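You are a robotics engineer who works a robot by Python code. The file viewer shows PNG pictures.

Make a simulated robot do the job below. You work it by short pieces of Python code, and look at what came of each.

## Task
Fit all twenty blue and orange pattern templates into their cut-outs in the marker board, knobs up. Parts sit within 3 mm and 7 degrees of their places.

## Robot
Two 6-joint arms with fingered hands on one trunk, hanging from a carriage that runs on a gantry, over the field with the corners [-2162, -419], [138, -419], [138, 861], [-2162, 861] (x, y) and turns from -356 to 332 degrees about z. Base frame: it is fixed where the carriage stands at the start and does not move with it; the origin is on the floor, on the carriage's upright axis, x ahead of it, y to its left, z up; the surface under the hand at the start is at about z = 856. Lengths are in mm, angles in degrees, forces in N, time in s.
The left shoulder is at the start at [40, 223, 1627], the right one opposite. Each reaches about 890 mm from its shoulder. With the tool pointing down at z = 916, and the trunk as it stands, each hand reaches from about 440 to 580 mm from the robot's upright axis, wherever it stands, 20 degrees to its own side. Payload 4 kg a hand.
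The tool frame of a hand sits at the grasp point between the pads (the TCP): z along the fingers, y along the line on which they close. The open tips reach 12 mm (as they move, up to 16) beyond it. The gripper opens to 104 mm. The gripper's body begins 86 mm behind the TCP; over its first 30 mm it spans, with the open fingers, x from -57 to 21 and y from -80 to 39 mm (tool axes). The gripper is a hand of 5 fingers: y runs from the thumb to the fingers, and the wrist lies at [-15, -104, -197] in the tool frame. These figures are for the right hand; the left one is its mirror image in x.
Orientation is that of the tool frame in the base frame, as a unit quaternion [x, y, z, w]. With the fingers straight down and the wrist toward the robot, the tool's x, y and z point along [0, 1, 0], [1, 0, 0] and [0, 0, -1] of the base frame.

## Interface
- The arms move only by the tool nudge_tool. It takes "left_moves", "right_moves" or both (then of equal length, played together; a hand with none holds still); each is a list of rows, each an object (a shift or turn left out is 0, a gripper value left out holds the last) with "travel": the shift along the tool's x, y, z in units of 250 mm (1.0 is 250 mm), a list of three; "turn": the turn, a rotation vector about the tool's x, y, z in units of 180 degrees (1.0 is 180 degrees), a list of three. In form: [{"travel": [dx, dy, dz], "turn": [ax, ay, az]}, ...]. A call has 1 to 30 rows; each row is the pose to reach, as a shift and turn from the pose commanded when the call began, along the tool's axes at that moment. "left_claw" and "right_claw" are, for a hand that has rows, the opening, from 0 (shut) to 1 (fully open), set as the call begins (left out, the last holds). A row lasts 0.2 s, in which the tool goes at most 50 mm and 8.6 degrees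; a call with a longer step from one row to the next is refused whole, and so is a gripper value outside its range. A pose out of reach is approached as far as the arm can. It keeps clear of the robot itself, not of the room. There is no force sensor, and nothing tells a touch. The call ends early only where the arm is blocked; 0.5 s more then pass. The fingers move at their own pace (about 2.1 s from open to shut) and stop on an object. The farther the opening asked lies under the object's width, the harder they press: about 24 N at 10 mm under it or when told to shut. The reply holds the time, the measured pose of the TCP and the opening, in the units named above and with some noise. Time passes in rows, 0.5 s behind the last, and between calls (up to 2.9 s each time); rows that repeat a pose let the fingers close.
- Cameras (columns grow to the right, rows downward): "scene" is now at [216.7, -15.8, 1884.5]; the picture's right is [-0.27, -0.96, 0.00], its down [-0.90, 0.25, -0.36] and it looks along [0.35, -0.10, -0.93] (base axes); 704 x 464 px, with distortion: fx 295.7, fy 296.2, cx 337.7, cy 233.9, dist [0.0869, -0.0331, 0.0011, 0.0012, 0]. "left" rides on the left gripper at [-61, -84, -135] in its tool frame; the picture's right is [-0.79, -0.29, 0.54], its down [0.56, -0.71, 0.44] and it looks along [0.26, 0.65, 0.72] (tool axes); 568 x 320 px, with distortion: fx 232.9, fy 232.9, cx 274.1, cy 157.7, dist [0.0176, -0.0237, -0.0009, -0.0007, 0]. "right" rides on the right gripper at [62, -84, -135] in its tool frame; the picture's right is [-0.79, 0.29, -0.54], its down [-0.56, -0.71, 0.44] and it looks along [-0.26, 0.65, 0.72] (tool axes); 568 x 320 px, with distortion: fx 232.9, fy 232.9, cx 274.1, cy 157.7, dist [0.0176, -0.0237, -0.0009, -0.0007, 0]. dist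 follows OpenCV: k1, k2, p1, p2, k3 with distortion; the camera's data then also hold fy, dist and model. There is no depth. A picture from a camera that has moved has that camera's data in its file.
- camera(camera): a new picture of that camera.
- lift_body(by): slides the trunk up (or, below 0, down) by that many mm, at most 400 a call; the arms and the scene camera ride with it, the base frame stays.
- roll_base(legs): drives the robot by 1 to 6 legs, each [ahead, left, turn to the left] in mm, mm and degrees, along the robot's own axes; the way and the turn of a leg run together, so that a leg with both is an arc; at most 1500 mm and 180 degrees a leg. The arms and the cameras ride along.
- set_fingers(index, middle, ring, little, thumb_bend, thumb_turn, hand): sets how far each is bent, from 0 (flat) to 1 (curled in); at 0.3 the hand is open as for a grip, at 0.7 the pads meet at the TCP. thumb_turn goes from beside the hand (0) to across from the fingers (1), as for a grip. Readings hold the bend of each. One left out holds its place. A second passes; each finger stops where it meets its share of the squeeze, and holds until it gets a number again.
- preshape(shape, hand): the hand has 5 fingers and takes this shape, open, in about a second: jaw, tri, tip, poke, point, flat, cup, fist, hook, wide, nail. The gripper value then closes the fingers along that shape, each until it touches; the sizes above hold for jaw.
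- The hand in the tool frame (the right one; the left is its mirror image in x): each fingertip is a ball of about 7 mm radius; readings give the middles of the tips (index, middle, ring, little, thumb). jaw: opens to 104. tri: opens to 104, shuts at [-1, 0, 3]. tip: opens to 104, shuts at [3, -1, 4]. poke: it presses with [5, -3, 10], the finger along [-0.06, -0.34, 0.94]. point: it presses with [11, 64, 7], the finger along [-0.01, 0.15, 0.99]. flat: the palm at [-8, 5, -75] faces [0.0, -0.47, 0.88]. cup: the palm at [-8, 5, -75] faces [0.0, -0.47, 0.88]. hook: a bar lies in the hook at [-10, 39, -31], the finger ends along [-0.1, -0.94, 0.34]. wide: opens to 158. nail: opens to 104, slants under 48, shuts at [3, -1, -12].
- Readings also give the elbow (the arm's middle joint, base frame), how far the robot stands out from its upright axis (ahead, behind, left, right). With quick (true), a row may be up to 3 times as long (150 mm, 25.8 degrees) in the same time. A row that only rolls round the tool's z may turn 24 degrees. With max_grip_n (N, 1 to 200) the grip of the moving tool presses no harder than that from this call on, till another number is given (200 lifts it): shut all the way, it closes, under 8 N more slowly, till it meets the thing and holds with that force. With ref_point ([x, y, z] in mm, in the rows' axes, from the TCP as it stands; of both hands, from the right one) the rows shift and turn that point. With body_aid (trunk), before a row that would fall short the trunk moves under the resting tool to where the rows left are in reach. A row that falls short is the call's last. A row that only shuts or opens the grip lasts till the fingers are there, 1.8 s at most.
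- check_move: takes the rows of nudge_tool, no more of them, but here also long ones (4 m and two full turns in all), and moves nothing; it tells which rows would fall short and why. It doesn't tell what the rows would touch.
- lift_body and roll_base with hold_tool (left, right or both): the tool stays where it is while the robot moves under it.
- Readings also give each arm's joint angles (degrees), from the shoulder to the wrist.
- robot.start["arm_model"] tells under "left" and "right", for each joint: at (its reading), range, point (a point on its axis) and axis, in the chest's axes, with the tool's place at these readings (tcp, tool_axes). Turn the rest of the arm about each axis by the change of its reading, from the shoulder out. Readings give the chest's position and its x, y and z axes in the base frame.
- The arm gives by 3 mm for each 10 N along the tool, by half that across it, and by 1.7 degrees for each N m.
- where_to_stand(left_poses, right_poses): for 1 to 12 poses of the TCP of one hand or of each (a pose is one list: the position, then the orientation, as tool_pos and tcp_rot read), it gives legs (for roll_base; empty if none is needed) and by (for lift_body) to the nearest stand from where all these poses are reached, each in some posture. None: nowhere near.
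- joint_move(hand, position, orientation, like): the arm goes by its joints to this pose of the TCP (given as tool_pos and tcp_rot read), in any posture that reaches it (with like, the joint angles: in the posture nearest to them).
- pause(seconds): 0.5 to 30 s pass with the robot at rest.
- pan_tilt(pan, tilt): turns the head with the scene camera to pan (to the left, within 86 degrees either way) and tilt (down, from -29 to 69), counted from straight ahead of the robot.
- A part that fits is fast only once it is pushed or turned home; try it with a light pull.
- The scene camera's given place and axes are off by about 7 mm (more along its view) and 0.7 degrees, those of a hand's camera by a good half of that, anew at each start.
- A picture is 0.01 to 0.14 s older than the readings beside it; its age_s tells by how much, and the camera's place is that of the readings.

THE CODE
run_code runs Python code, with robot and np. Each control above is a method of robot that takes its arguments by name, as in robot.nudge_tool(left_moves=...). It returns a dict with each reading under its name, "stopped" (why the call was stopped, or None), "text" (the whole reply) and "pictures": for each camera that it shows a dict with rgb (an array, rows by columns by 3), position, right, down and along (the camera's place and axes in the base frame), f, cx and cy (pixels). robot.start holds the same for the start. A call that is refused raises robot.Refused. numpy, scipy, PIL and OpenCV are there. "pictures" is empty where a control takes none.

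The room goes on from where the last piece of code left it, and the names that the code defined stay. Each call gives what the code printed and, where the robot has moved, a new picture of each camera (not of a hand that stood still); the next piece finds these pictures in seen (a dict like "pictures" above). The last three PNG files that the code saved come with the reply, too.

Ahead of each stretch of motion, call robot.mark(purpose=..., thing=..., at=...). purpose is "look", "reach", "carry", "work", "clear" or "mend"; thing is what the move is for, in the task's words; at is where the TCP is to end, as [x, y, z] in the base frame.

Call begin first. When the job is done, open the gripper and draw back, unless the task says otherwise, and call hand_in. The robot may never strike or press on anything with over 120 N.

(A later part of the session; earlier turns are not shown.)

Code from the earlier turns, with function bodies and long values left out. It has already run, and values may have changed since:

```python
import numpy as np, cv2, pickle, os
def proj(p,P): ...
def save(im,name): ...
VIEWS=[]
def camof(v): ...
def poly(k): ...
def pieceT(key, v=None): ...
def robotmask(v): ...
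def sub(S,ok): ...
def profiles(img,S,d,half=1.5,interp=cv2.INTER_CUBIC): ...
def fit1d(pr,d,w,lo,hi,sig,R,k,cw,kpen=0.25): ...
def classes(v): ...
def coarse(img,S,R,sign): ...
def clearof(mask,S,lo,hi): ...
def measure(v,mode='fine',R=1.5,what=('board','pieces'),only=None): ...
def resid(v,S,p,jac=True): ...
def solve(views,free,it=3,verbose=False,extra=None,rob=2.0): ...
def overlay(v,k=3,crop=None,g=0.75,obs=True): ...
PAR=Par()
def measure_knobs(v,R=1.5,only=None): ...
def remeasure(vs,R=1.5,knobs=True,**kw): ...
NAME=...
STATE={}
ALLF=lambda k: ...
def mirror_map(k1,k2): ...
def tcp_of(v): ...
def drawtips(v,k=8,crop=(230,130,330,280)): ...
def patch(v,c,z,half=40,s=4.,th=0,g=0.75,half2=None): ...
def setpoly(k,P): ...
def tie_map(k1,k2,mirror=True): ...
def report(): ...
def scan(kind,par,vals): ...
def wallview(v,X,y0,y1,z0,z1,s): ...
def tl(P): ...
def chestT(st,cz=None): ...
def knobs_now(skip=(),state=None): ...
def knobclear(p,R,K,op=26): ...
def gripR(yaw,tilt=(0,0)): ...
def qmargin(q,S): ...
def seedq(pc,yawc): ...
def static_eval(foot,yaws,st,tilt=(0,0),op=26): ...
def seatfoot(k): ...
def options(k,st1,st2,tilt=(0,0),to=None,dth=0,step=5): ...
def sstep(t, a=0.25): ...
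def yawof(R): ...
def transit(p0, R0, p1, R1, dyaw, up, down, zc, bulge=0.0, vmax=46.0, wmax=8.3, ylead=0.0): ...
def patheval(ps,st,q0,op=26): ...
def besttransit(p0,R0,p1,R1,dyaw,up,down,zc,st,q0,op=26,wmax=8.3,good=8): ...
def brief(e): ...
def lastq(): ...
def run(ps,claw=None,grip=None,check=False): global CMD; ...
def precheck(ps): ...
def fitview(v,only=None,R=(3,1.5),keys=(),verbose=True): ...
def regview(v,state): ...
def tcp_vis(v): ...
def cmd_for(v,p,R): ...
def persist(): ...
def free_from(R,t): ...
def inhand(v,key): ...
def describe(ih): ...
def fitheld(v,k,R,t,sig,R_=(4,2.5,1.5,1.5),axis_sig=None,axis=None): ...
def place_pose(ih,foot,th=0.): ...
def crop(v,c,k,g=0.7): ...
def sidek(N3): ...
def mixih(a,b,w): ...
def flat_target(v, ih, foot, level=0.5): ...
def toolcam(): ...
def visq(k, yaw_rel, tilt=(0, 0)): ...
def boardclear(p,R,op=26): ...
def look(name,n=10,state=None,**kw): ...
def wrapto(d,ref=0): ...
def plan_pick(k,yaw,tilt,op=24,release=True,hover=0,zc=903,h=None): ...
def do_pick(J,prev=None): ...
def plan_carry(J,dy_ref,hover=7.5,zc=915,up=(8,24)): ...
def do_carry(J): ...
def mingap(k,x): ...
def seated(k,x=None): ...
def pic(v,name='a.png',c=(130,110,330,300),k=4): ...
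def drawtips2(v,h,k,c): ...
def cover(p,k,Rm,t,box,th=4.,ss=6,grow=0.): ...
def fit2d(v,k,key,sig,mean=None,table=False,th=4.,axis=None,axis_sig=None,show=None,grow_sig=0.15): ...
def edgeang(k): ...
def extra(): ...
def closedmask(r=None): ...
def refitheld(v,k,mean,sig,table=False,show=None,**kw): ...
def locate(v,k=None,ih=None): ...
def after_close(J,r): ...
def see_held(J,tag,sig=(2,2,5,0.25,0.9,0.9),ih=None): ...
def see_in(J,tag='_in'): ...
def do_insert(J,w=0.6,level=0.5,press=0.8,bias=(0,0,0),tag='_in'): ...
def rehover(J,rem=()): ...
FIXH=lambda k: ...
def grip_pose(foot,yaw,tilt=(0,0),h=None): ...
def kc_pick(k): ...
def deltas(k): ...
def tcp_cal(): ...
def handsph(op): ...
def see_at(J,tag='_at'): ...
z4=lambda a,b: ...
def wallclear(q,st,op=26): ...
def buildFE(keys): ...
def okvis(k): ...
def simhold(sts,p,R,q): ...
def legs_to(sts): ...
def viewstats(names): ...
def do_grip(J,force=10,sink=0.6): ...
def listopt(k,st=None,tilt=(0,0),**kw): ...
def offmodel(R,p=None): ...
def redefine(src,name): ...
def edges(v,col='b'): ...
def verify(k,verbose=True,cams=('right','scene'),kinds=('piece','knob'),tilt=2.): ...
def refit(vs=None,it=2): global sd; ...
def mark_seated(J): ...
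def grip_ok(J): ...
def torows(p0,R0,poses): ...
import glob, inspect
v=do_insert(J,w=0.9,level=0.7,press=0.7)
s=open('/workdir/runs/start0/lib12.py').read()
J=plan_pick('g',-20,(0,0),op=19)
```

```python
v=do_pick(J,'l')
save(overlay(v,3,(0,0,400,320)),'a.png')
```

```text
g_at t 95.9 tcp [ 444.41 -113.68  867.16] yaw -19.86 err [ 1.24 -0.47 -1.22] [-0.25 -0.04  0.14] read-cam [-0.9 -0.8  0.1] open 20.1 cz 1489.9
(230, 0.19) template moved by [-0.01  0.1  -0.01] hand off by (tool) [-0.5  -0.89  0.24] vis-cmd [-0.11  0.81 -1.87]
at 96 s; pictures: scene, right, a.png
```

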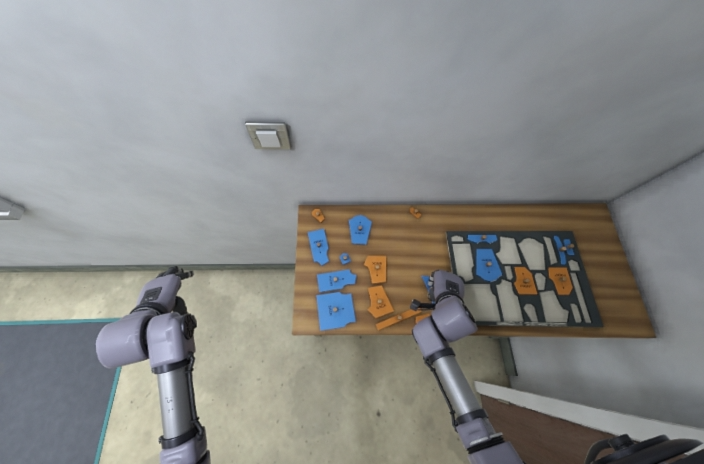

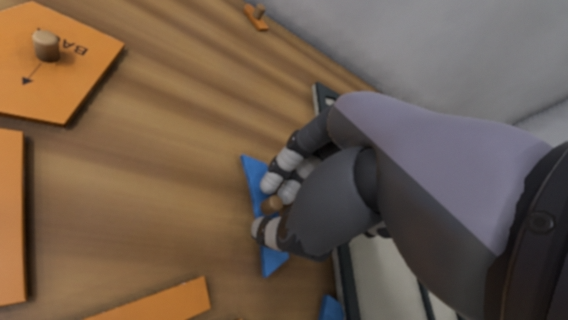

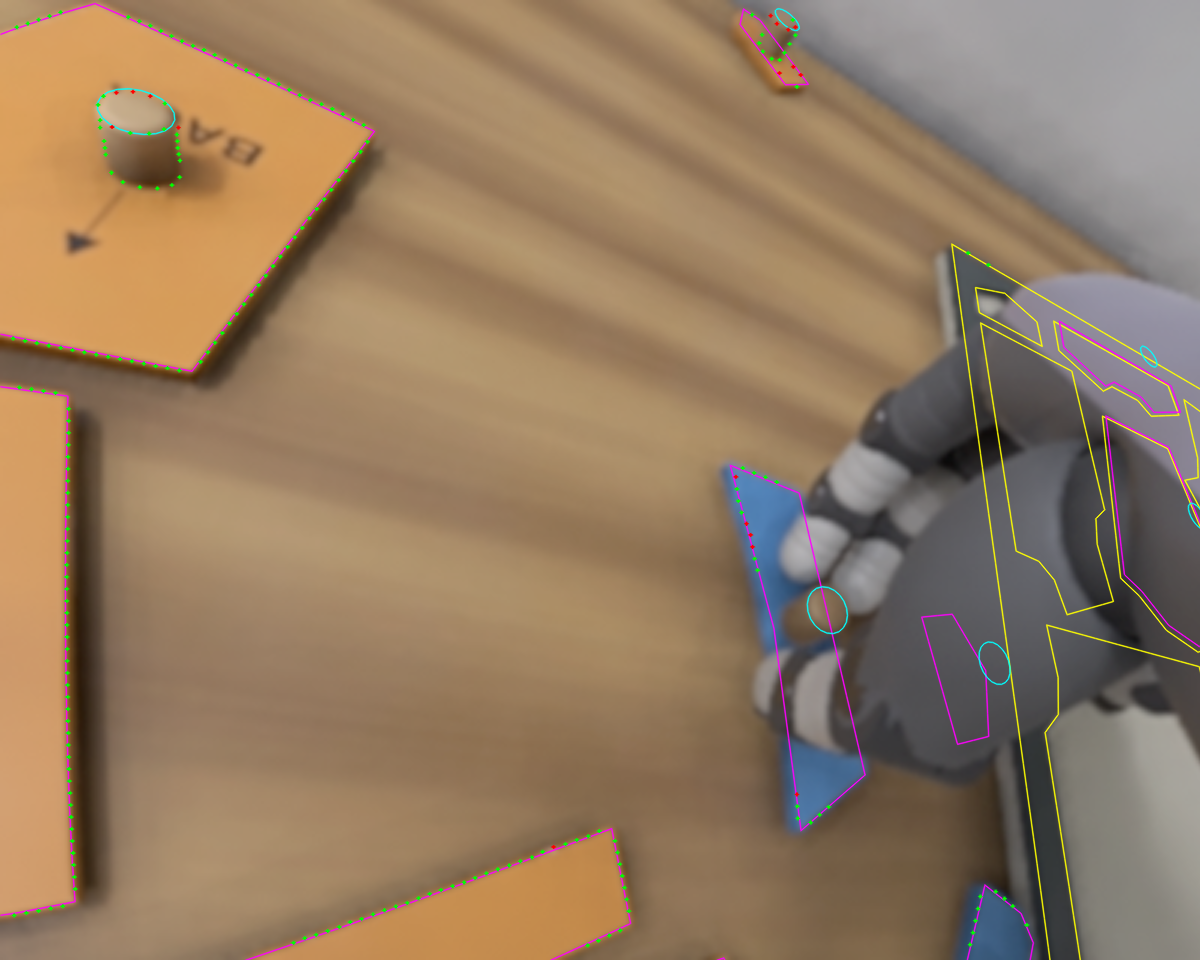

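```python
v=do_grip(J); grip_ok(J); plan_carry(J,-15)
save(overlay(v,3,(0,0,400,320)),'a.png')
```

```text
tips [[5.9, 7.3, 4.7], [-10.3, 8.3, 3.2], [-0.6, -11.6, 2.4]] open 4.7
g_grip t 97.3 tcp [ 443.43 -113.42  868.51] yaw -19.94 err [-0.74 -0.39  0.48] [-0.15 -0.14  0.06] read-cam [ 0.2  0.  -0.8] open 4.7 cz 1489.8
located (217, 0.13)
held g [ 441.71 -113.41   16.95  852.39   -0.22    0.33] sd [0.07 0.14 0.25 0.18 0.42 0.4 ] n 34 rms 0.71 | scene n 217 mad 0.13 
   foot [-2.5  -1.14 14.27] axis@tips [-2.47 -1.08] tilt(x,y) [0.14 0.33] spin 53.17
fit2d g [ 441.61 -112.93   16.83  852.57   -0.69    0.35] grow,kd,kl [0.45 0.25 0.75] sd [0.09 0.11 0.16 0.16 0.36 0.31] px 1713 rms 3.3 
   foot [-2.07 -1.4  14.08] axis@tips [-1.97 -1.37] tilt(x,y) [0.59 0.18] spin 53.29
   shift on closing [-1.73  1.26] spin 1.1 vis-cmd [-0.55  1.63 -1.38]
g dyaw -16.8 to yaw -37 {'score': 14.1, 'm': 14.1, 'w': 116.0, 'dq': 9.0, 'n': 15, 'b': (0, 0)} knobs at seat 3.3
at 97 s; pictures: scene, right, b.png, a.png
```

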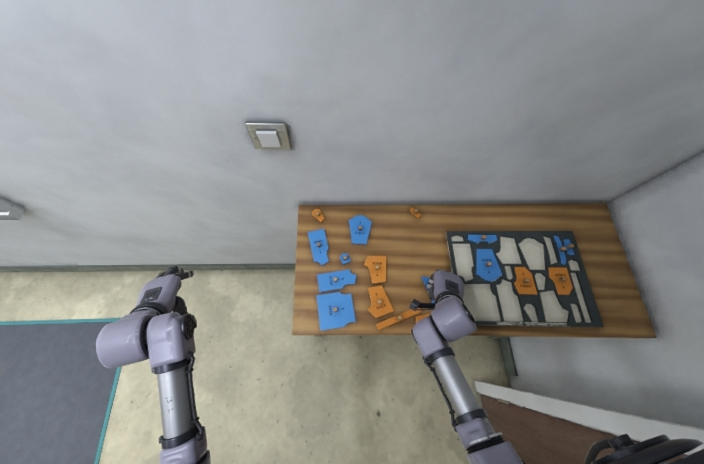

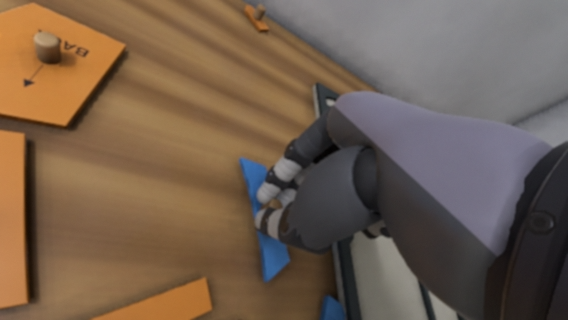

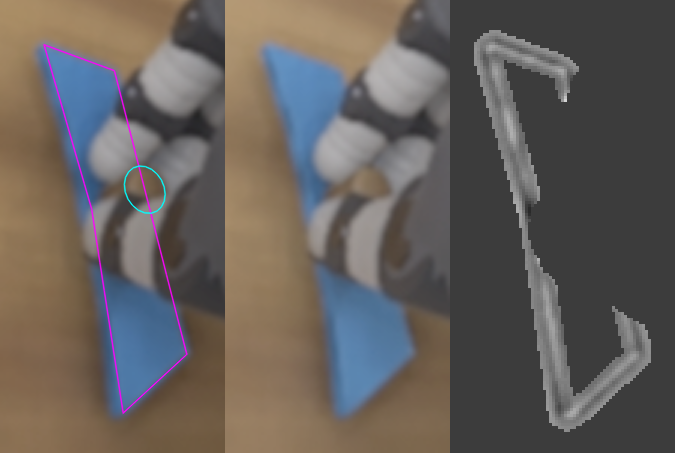

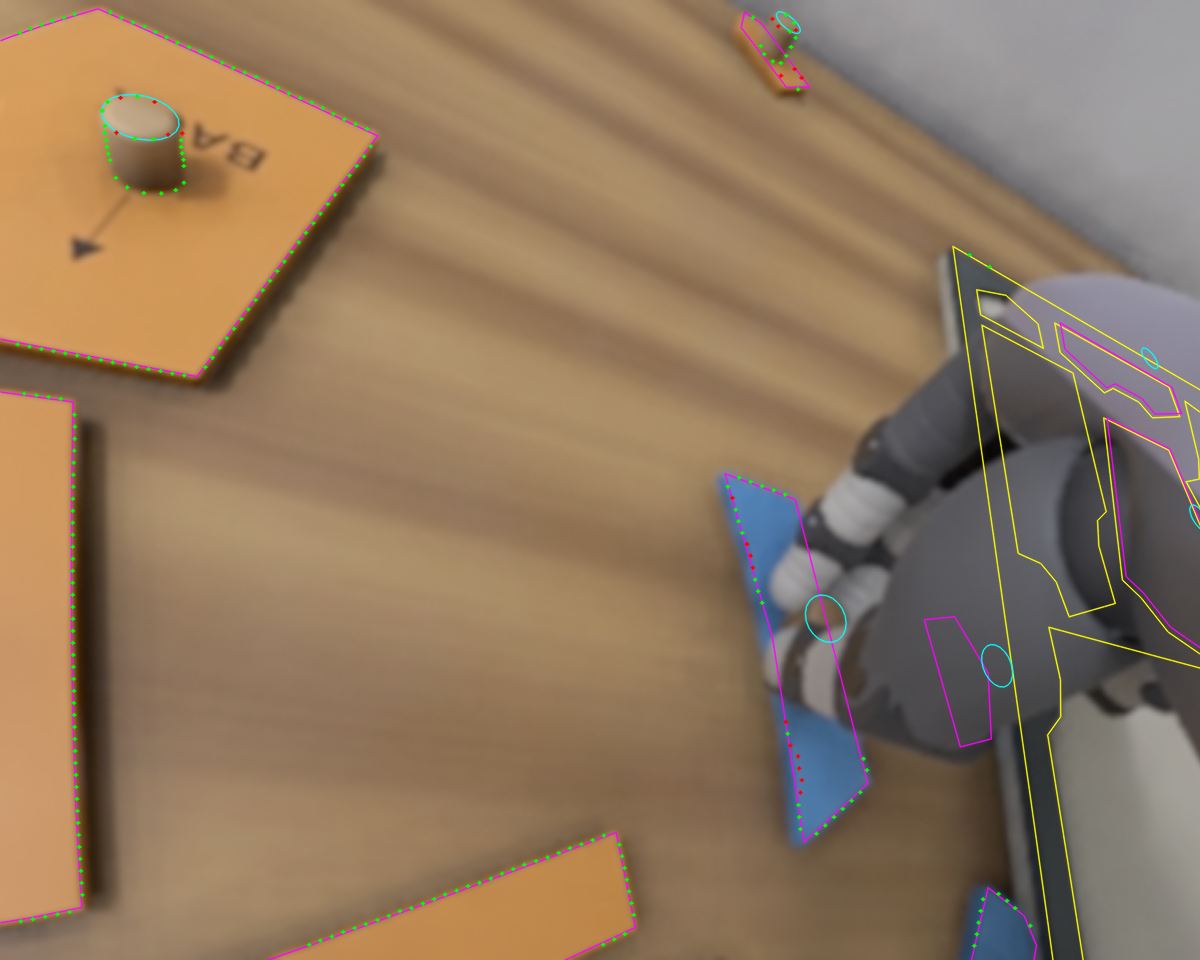

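```python
v=do_carry(J); rehover(J)
save(overlay(v,3,(0,0,400,320)),'a.png')
```

```text
tips [[5.9, 7.3, 4.7], [-10.3, 8.3, 3.2], [-0.6, -11.6, 2.4]]
g_hov t 100.6 tcp [ 569.85 -489.11  881.09] yaw -36.93 err [-0.85  0.43 -0.44] [-0.1   0.02 -0.11] read-cam [1.7 0.3 1.2] open 3.8 cz 1489.8
located (190, 0.14)
fit2d g [ 567.83 -490.28    0.34  865.92   -0.37   -0.08] grow,kd,kl [0.28 0.22 0.86] sd [0.08 0.17 0.28 0.22 0.55 0.42] px 1704 rms 2.5 
   foot [-2.14 -1.35 14.2 ] axis@tips [-2.11 -1.39] tilt(x,y) [ 0.19 -0.26] spin 52.73
   was foot [-2.07 -1.4  14.08] axis@tips [-1.97 -1.37] tilt(x,y) [0.59 0.18] spin 53.29
   off seat: xy [1.16 0.97] spin 0.34 height 7.72 tilt [-0.4 -0.1] | vis-cmd [-0.5   0.18 -1.42]
   off seat: xy [1.14 0.98] spin 0.34 height 7.77 tilt [-0.4 -0.1] mad 0.11 zs-zb [1.5]
at 101 s; pictures: scene, right, b.png, a.png
```

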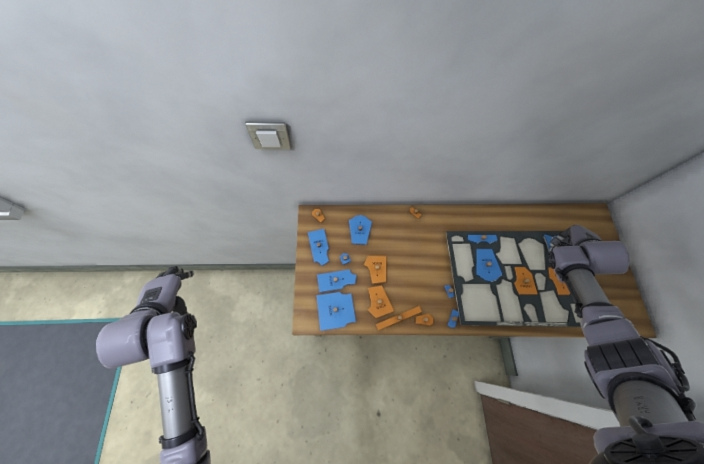

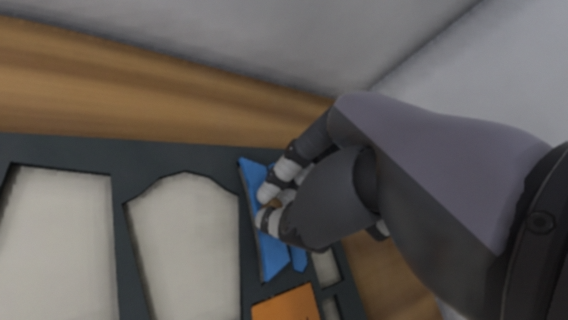

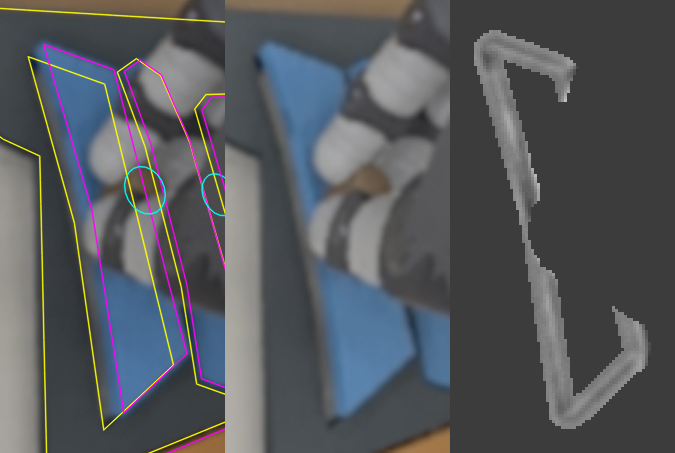

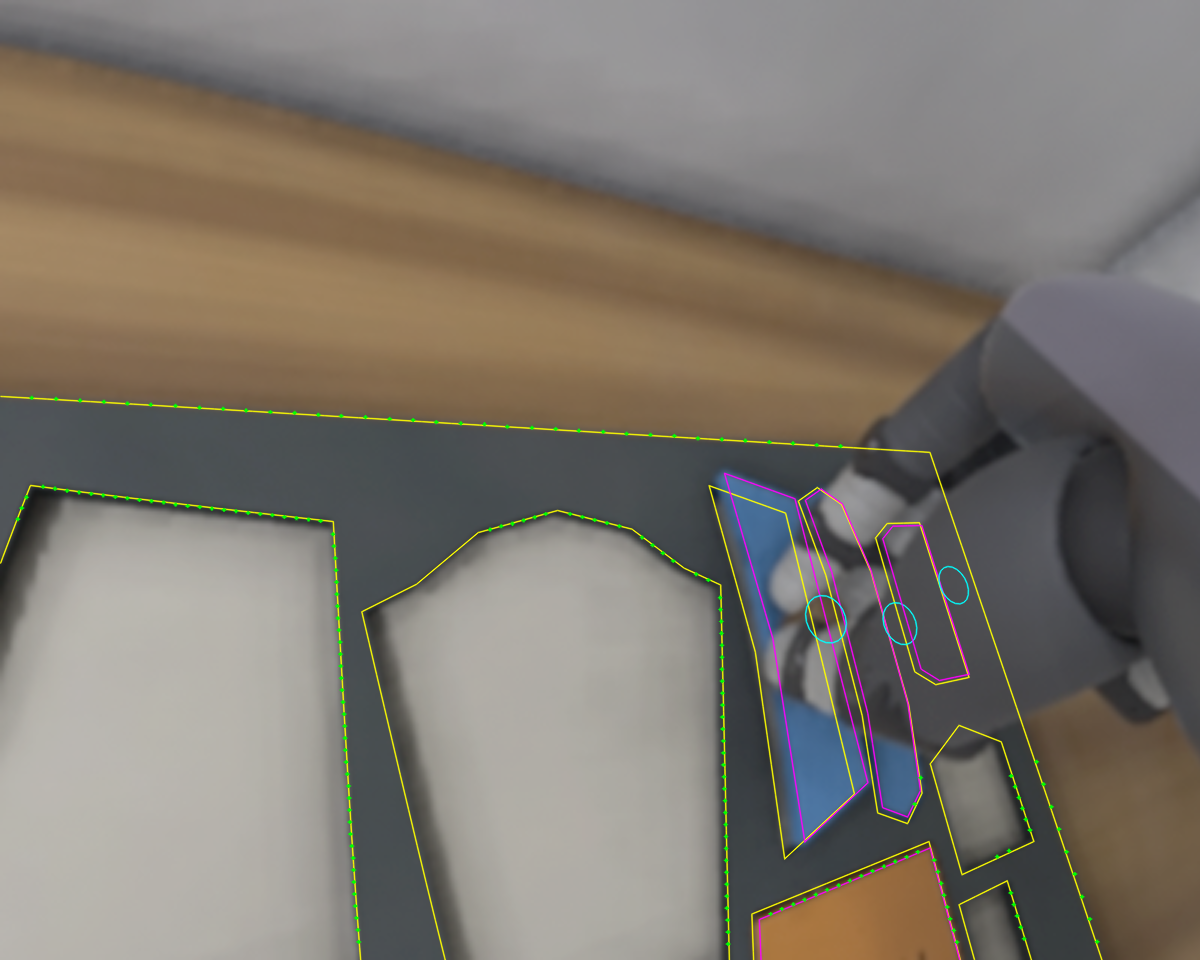

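```python
v=do_insert(J,w=0.7,level=0.7,press=0.7)
save(overlay(v,3,(0,0,400,320)),'a.png')
```

```text
correction [-1.16 -1.08 -7.8 ] [ 0.27 -0.07 -0.17]
tips [[5.9, 7.3, 4.7], [-10.3, 8.3, 3.2], [-0.2, -11.9, 2.9]]
g_in t 101.7 tcp [ 569.93 -489.8   872.97] yaw -36.96 err [ 0.38  0.82 -0.07] [0.07 0.04 0.03] read-cam [ 0.3 -0.1 -0.2] open 3.8 cz 1489.9
fit2d g [ 567.31 -491.68    0.51  858.18   -1.01   -0.12] grow,kd,kl [0.46 0.23 0.59] sd [0.13 0.21 0.3  0.26 0.57 0.5 ] px 1593 rms 2.2 
   foot [-2.08 -1.14 14.22] axis@tips [-1.89 -1.3 ] tilt(x,y) [ 1.06 -0.89] spin 52.52
(193, 0.1) hand over target [ 0.42 -0.35  0.11] | template: xy [ 0.62 -0.41] spin 0.51 over board top 1.56 tilt [-1.  -0.1] gap 0.45
at 102 s; pictures: scene, right, b.png, a.png
```

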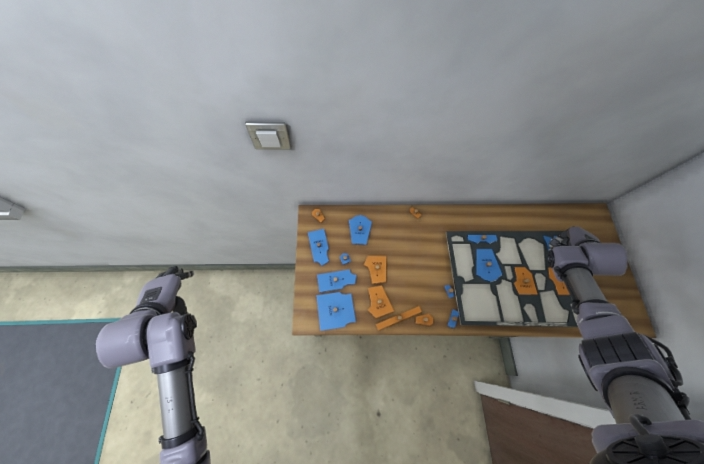

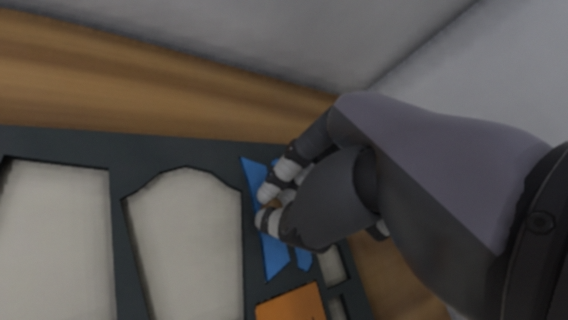

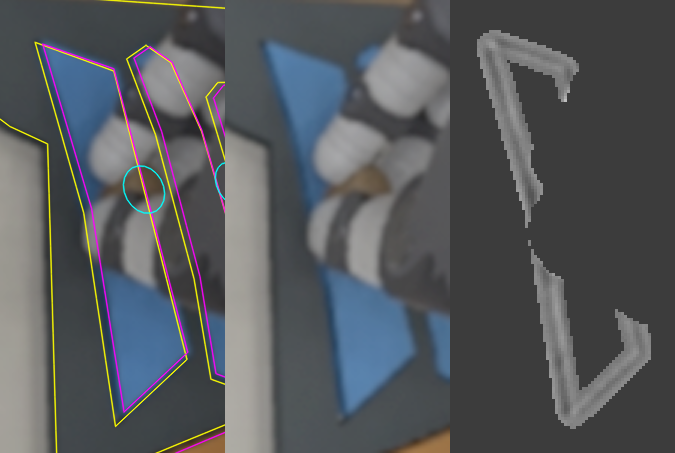

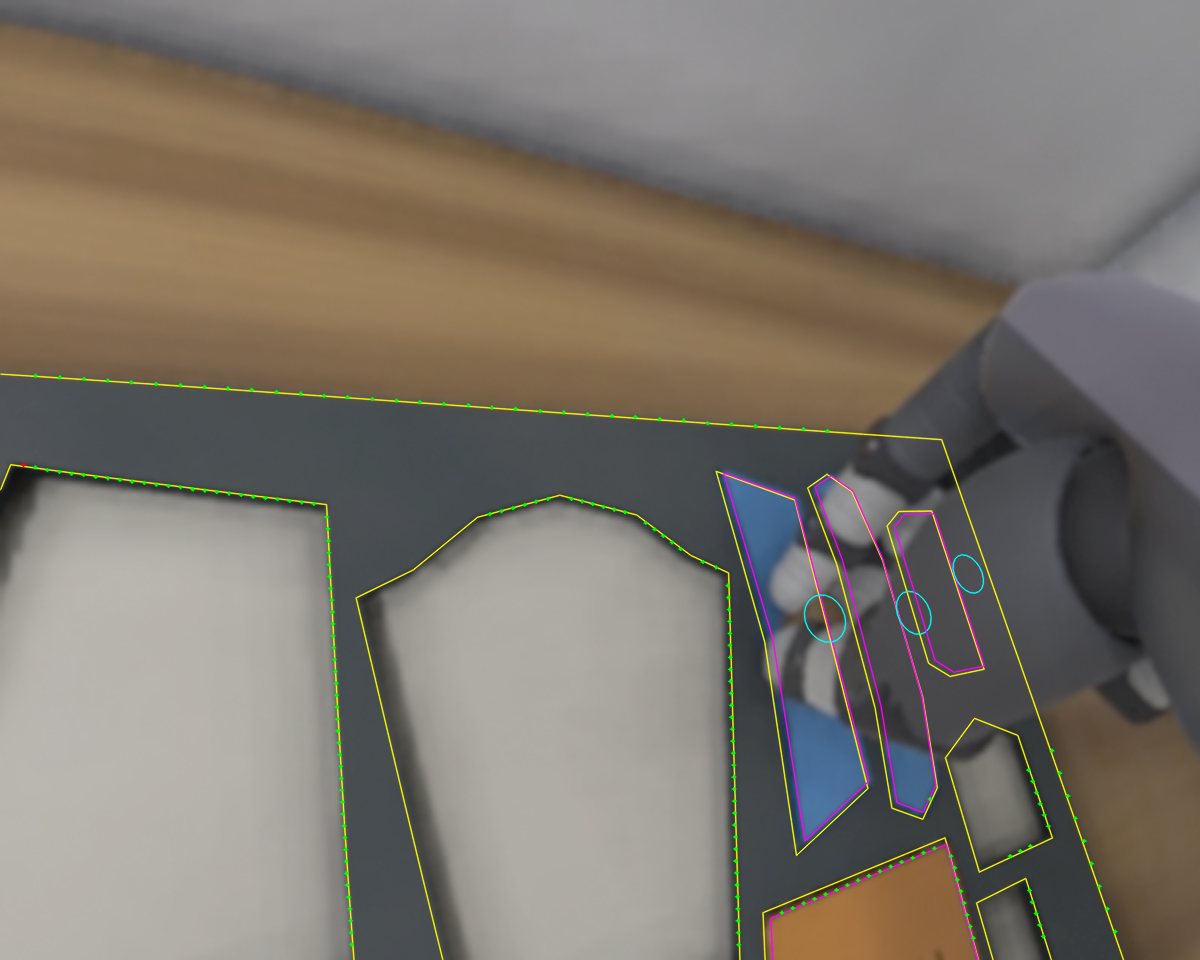

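```python
mark_seated(J)
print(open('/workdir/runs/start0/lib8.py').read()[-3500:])
for y in (52,56,60,64):
    J2=plan_pick('e',y,(0,0),op=19)
for t in [(0,0),(0,4),(0,-4),(4,0),(-3,0)]:
    print(t,end=' '); listopt('e',tilt=t)
```

```text
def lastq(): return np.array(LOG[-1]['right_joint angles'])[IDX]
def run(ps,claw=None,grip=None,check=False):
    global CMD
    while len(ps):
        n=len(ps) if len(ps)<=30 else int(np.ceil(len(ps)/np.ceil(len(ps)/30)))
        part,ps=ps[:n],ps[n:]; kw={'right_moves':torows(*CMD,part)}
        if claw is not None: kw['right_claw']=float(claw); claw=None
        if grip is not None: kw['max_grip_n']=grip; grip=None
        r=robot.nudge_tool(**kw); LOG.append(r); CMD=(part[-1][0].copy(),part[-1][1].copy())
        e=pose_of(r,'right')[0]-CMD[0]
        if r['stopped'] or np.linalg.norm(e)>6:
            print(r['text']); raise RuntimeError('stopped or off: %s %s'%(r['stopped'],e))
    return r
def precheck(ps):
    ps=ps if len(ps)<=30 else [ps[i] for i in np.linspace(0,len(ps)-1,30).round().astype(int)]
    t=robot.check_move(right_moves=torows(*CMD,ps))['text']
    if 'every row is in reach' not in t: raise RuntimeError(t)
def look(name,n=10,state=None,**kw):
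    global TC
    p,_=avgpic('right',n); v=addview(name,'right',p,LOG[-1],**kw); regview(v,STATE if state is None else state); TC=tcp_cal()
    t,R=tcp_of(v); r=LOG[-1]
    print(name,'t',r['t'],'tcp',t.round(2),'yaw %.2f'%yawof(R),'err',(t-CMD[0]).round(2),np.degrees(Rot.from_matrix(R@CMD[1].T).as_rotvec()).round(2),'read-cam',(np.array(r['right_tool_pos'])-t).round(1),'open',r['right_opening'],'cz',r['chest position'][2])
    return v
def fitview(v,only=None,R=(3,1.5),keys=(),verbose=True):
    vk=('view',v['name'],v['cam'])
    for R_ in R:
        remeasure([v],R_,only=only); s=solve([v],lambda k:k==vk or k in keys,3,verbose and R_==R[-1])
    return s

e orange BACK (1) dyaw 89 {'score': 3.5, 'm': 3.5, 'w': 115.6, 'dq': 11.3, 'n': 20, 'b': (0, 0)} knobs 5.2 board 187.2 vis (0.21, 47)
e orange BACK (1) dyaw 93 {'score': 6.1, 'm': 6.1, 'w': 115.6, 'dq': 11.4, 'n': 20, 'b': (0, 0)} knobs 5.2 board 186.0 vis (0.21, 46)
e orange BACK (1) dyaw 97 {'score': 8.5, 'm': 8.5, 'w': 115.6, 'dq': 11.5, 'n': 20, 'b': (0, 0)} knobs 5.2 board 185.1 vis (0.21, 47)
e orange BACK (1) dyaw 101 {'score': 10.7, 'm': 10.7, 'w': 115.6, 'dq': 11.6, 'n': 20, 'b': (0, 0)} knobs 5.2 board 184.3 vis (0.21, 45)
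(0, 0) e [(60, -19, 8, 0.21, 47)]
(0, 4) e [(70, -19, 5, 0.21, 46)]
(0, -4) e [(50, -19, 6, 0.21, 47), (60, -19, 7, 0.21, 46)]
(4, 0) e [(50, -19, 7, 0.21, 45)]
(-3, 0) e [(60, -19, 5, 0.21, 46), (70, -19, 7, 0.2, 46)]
at 102 s; pictures: none, as the robot has not moved
```

```python
print(poly('o').round(1)); print(PAR['knob','o'], poly('o').mean(0)); print(PAR[STATE['o']], STATE['o'])
P=poly('o'); print(np.linalg.norm(P-np.roll(P,-1,0),axis=1).round(2))
print([ (v['name']) for v in VIEWS])
best=[]
for v in VIEWS:
    if 'o' in v['state'] and v['cam']=='right':
        Rm,f=pieceT(v['state']['o']); u=proj(camof(v),f[None])[0]; d=np.linalg.norm(f-v['position'])
        if (f-v['position'])@v['along']>0 and 0<u[0]<568 and 0<u[1]<320: best.append((round(d),v['name'],u.round()))
print(sorted(best,key=lambda x:x[0])[:8])
```

```text
[[ 352.7 -526.4]
 [ 352.6 -545.3]
 [ 495.4 -545.9]
 [ 495.4 -526.7]]
[ 423.972792   -536.01414321] [ 424.03399283 -536.05232125]
[361.68926528 -11.11458479 -68.38983233] ('table', 'o', 0)
[ 18.93 142.74  19.19 142.74]
['start', 'start', 'start', 'v1', 'v1', 'v1', 'v2', 'v2', 'v3', 'v3', 'v4', 'v4', 'h_pre', 'h_at', 'h_grip', 'h_hov', 'h_hov2', 'h_in', 'i_at', 'i_at2', 'i_grip', 'i_hov', 'i_in', 'n_at', 'n_grip', 'n_mid', 'n_hov', 'n_in', 'b_at', 'b_grip', 'b_hov', 'b_in', 'b_in', 'd_at', 'd_grip', 'd_hov', 'd_in', 'l_at', 'l_grip', 'l_hov', 'l_in', 'g_at', 'g_grip', 'g_hov', 'g_in']
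[(180, 'l_at', array([174., 140.])), (181, 'l_grip', array([177., 139.]))]
at 102 s; pictures: none, as the robot has not moved
```

```python
v_=[v for v in VIEWS if v['name']=='l_at'][0]
save(crop(v_,(40,20,340,280),4,1.0),'a.png')
J2=plan_pick('o',50,(0,0),op=19)
```

```text
o orange waistband dyaw 87 {'score': 14.2, 'm': 14.2, 'w': 115.6, 'dq': 12.9, 'n': 19, 'b': (0, 0)} knobs 5.2 board 149.2 vis (0.12, 62)
at 102 s; pictures: a.png
```

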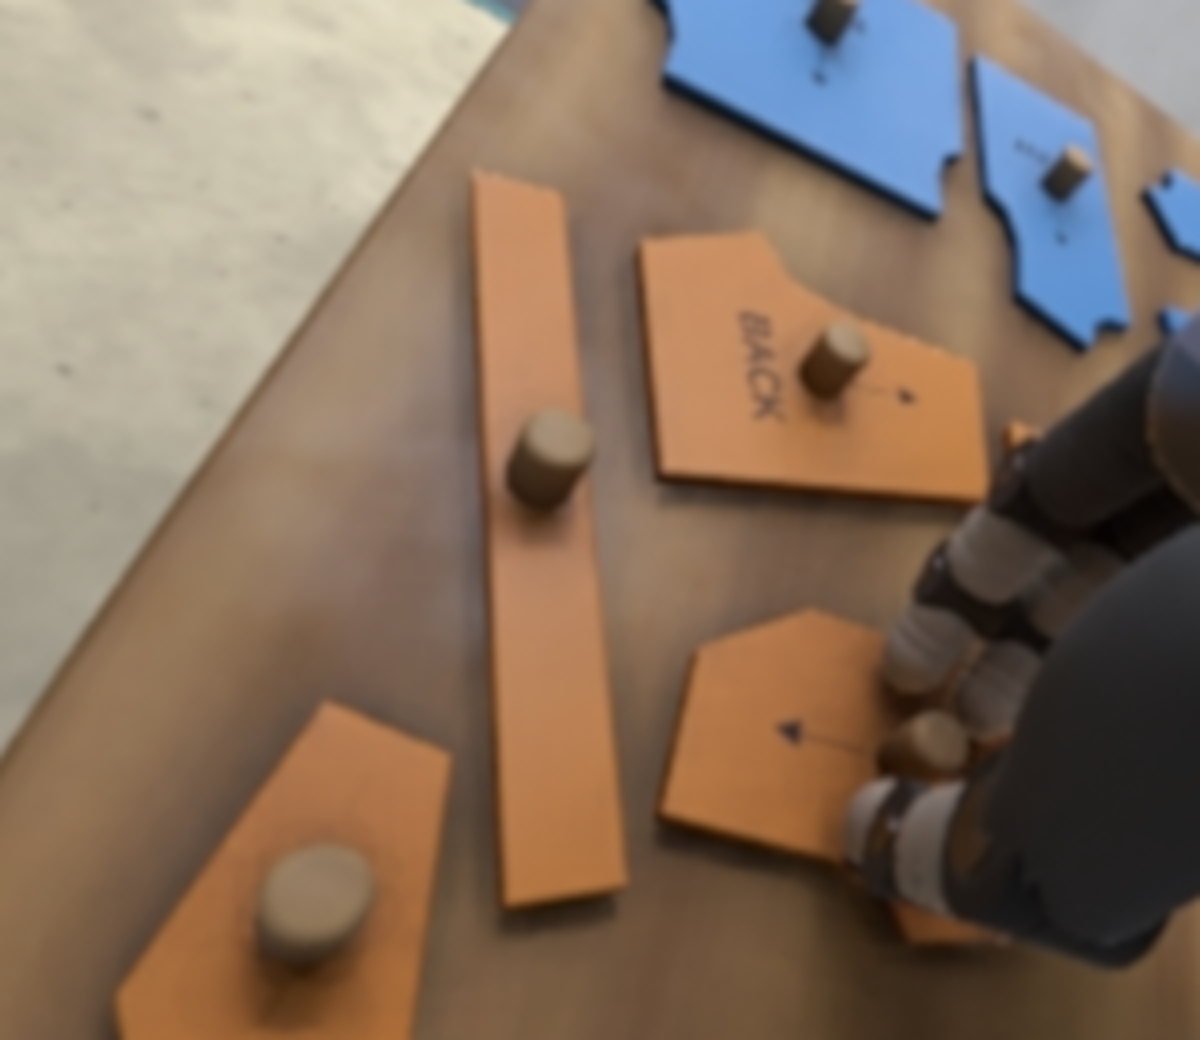

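```python
x=PAR[STATE['o']].copy(); x[2]+=180
PAR.add(('table','o',1),x,[0.5,0.5,0.4]); STATE['o']=('table','o',1)
print(pieceT(('table','o',0))[1],pieceT(STATE['o'])[1])
J=plan_pick('o',50,(0,0),op=19)
v=do_pick(J,'g')
save(overlay(v,3,(0,0,400,320)),'a.png')
```

```text
[361.68926528 -11.11458479 852.36450241] [361.68926528 -11.11458479 852.36450241]
o orange waistband dyaw 87 {'score': 14.2, 'm': 14.2, 'w': 115.6, 'dq': 12.9, 'n': 19, 'b': (0, 0)} knobs 5.2 board 149.2 vis (0.12, 61)
o_at t 106.9 tcp [359.94 -10.78 866.92] yaw 49.92 err [-0.71  1.2  -1.57] [-0.02  0.06 -0.08] read-cam [-0.3 -2.   2. ] open 21.1 cz 1489.8
(239, 0.17) template moved by [ 0.04 -0.41 -0.1 ] hand off by (tool) [ 1.38 -0.22  0.21] vis-cmd [-1.73  2.52 -2.03]
at 107 s; pictures: scene, right, a.png
```

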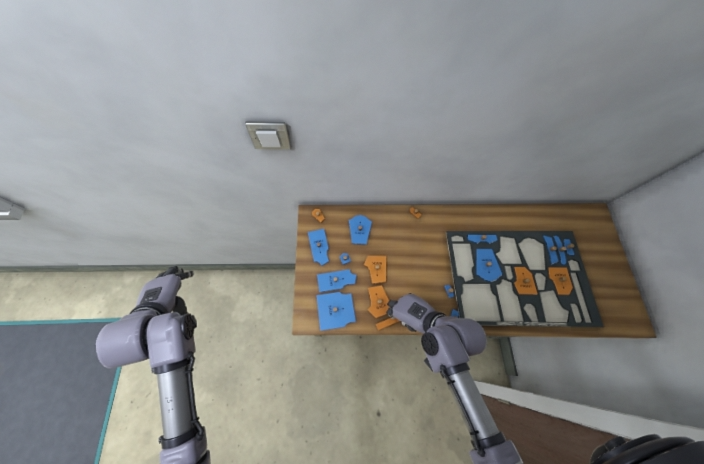

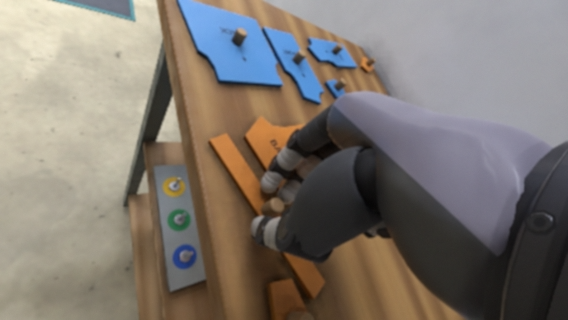

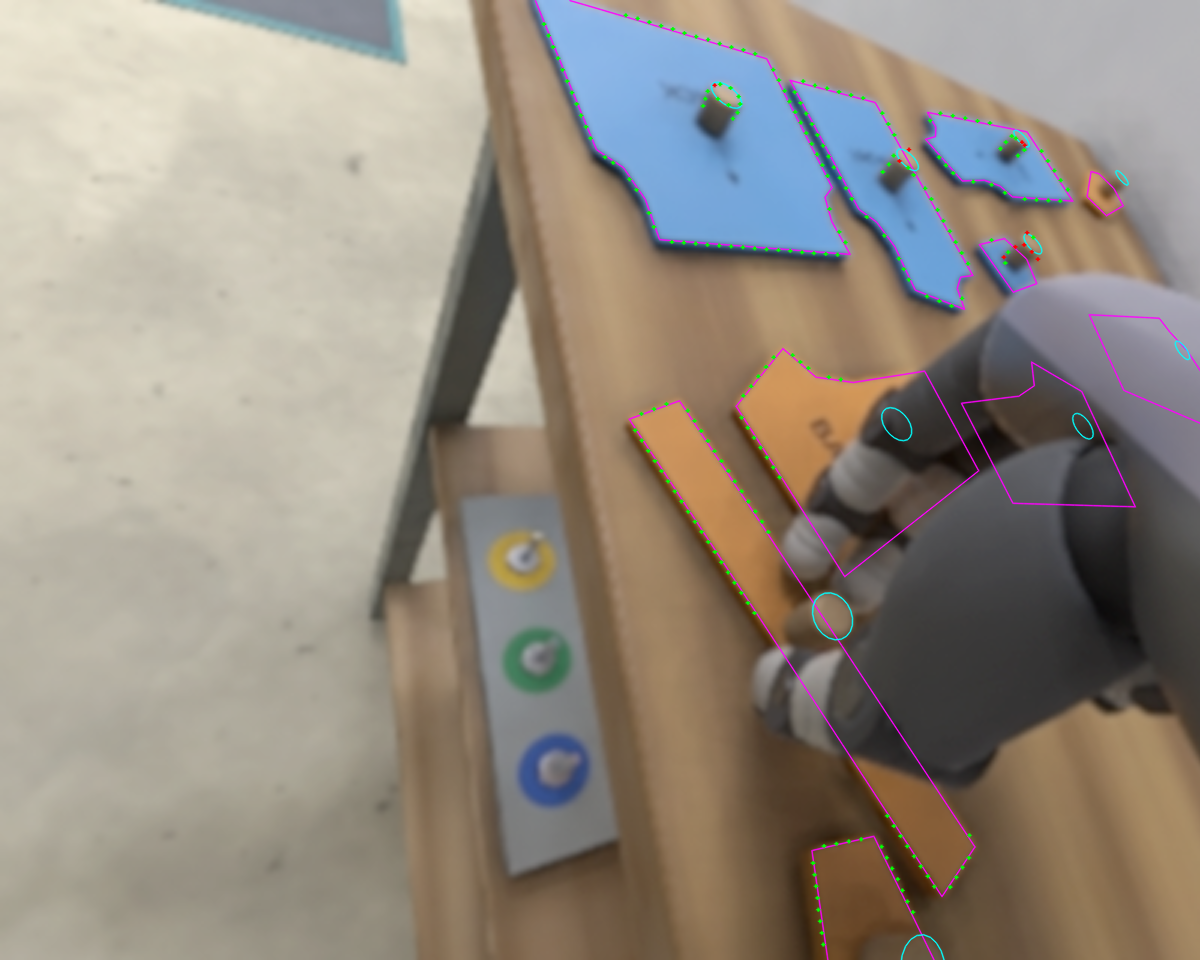

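```python
v=do_grip(J); grip_ok(J); plan_carry(J,-111)
save(overlay(v,3,(0,0,400,320)),'a.png')
```

```text
tips [[6.6, 9.6, 3.7], [-10.2, 9.0, 3.0], [-0.1, -10.3, 2.9]] open 6.7
o_grip t 108.1 tcp [361.13 -13.36 866.63] yaw 49.85 err [-0.72 -0.67 -1.47] [-0.09  0.04 -0.15] read-cam [0.2 0.6 1.9] open 6.7 cz 1489.8
located (193, 0.13)
held o [361.6  -11.46 111.13 852.34  -0.6    0.19] sd [0.11 0.23 0.27 0.13 0.35 0.29] n 62 rms 0.08 | scene n 192 mad 0.13 
   foot [-1.87  0.31 14.29] axis@tips [-1.82  0.42] tilt(x,y) [0.28 0.59] spin 28.71
fit2d o [361.61 -11.76 111.46 852.18   0.09  -0.1 ] grow,kd,kl [0.34 0.43 0.85] sd [0.11 0.21 0.25 0.13 0.38 0.45] px 2762 rms 2.8 
   foot [-2.07  0.09 14.45] axis@tips [-2.06  0.07] tilt(x,y) [ 0.05 -0.12] spin 28.38
   shift on closing [-0.12 -0.24] spin -0.0 vis-cmd [-1.87  2.19 -1.47]
o dyaw -111.5 to yaw -61 {'score': 11.5, 'm': 11.5, 'w': 76.3, 'dq': 20.4, 'n': 20, 'b': (0, 0)} knobs at seat 46.6
at 108 s; pictures: scene, right, b.png, a.png
```

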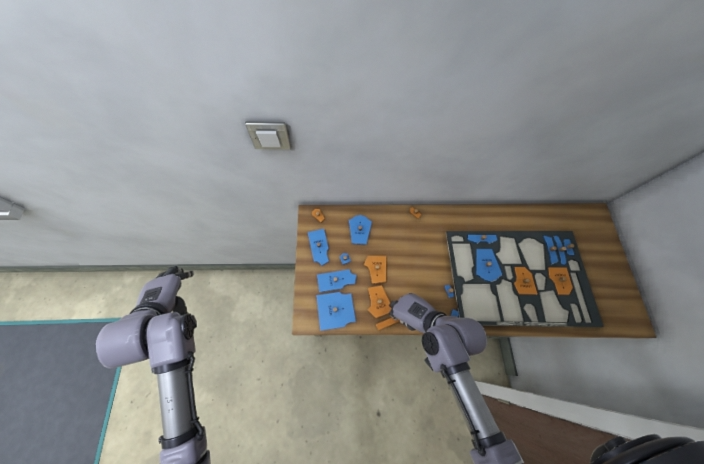

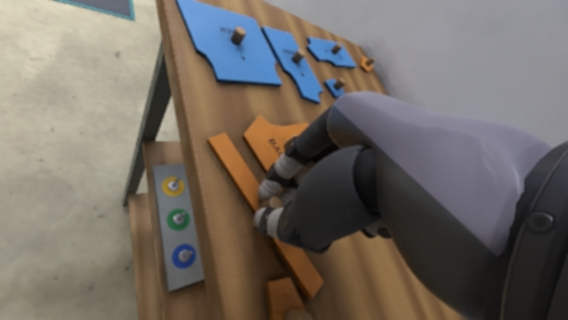

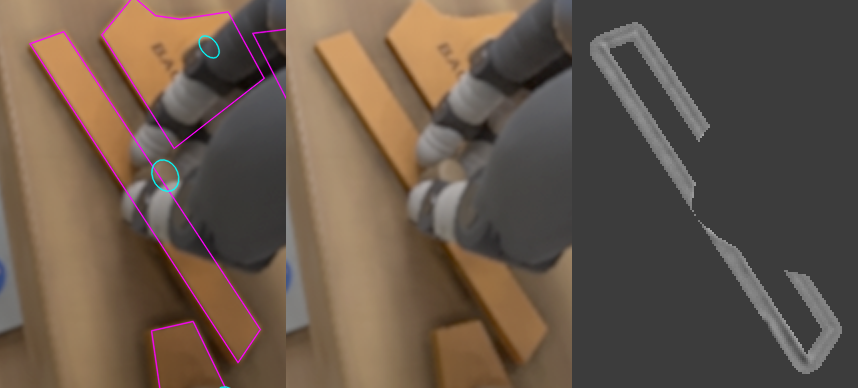

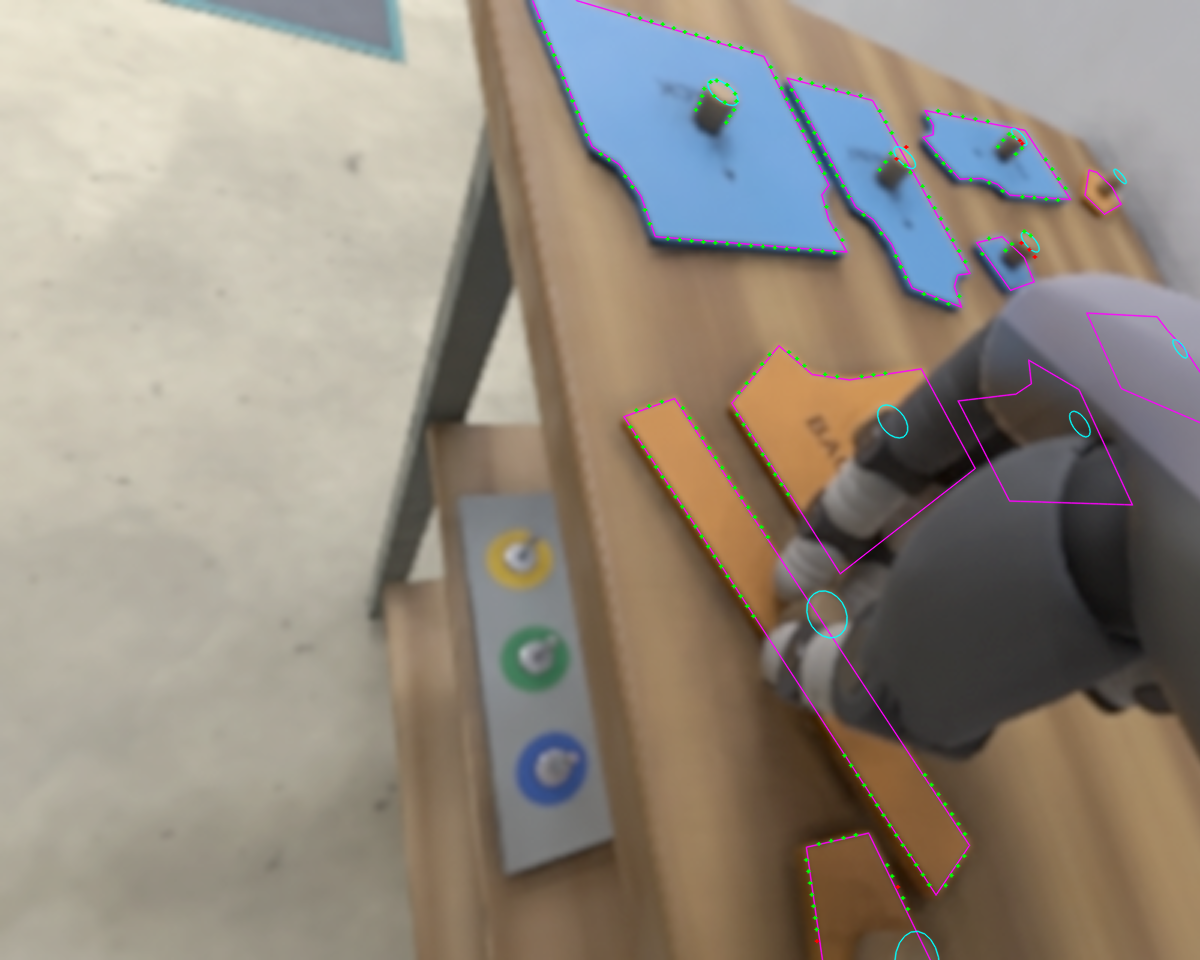

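```python
v=do_carry(J); rehover(J)
save(overlay(v,3,(0,0,400,320)),'a.png')
```

```text
tips [[6.6, 9.6, 3.7], [-10.2, 9.0, 3.0], [1.0, -8.9, 3.3]]
o_hov t 112.6 tcp [ 425.37 -534.43  880.8 ] yaw -61.31 err [-1.98 -0.45 -1.43] [ 0.23 -0.1   0.15] read-cam [0.4 0.4 0.7] open 5.3 cz 1489.8
located (423, 0.28)
fit2d o [ 422.98 -536.92   -0.5   865.71   -0.46    0.28] grow,kd,kl [0.45 0.25 0.8 ] sd [0.16 0.1  0.21 0.13 0.53 0.31] px 2810 rms 1.8 
   foot [-1.94  1.1  14.53] axis@tips [-1.82  1.03] tilt(x,y) [ 0.63 -0.43] spin 29.20
   was foot [-2.07  0.09 14.45] axis@tips [-2.06  0.07] tilt(x,y) [ 0.05 -0.12] spin 28.38
   off seat: xy [-1.17 -1.  ] spin -0.50 height 7.64 tilt [-0.5  0.3] | vis-cmd [-3.22 -1.11 -1.97]
   off seat: xy [-1.18 -0.97] spin -0.49 height 7.70 tilt [-0.5  0.3] mad 0.15 zs-zb [1.5]
at 113 s; pictures: scene, right, b.png, a.png
```

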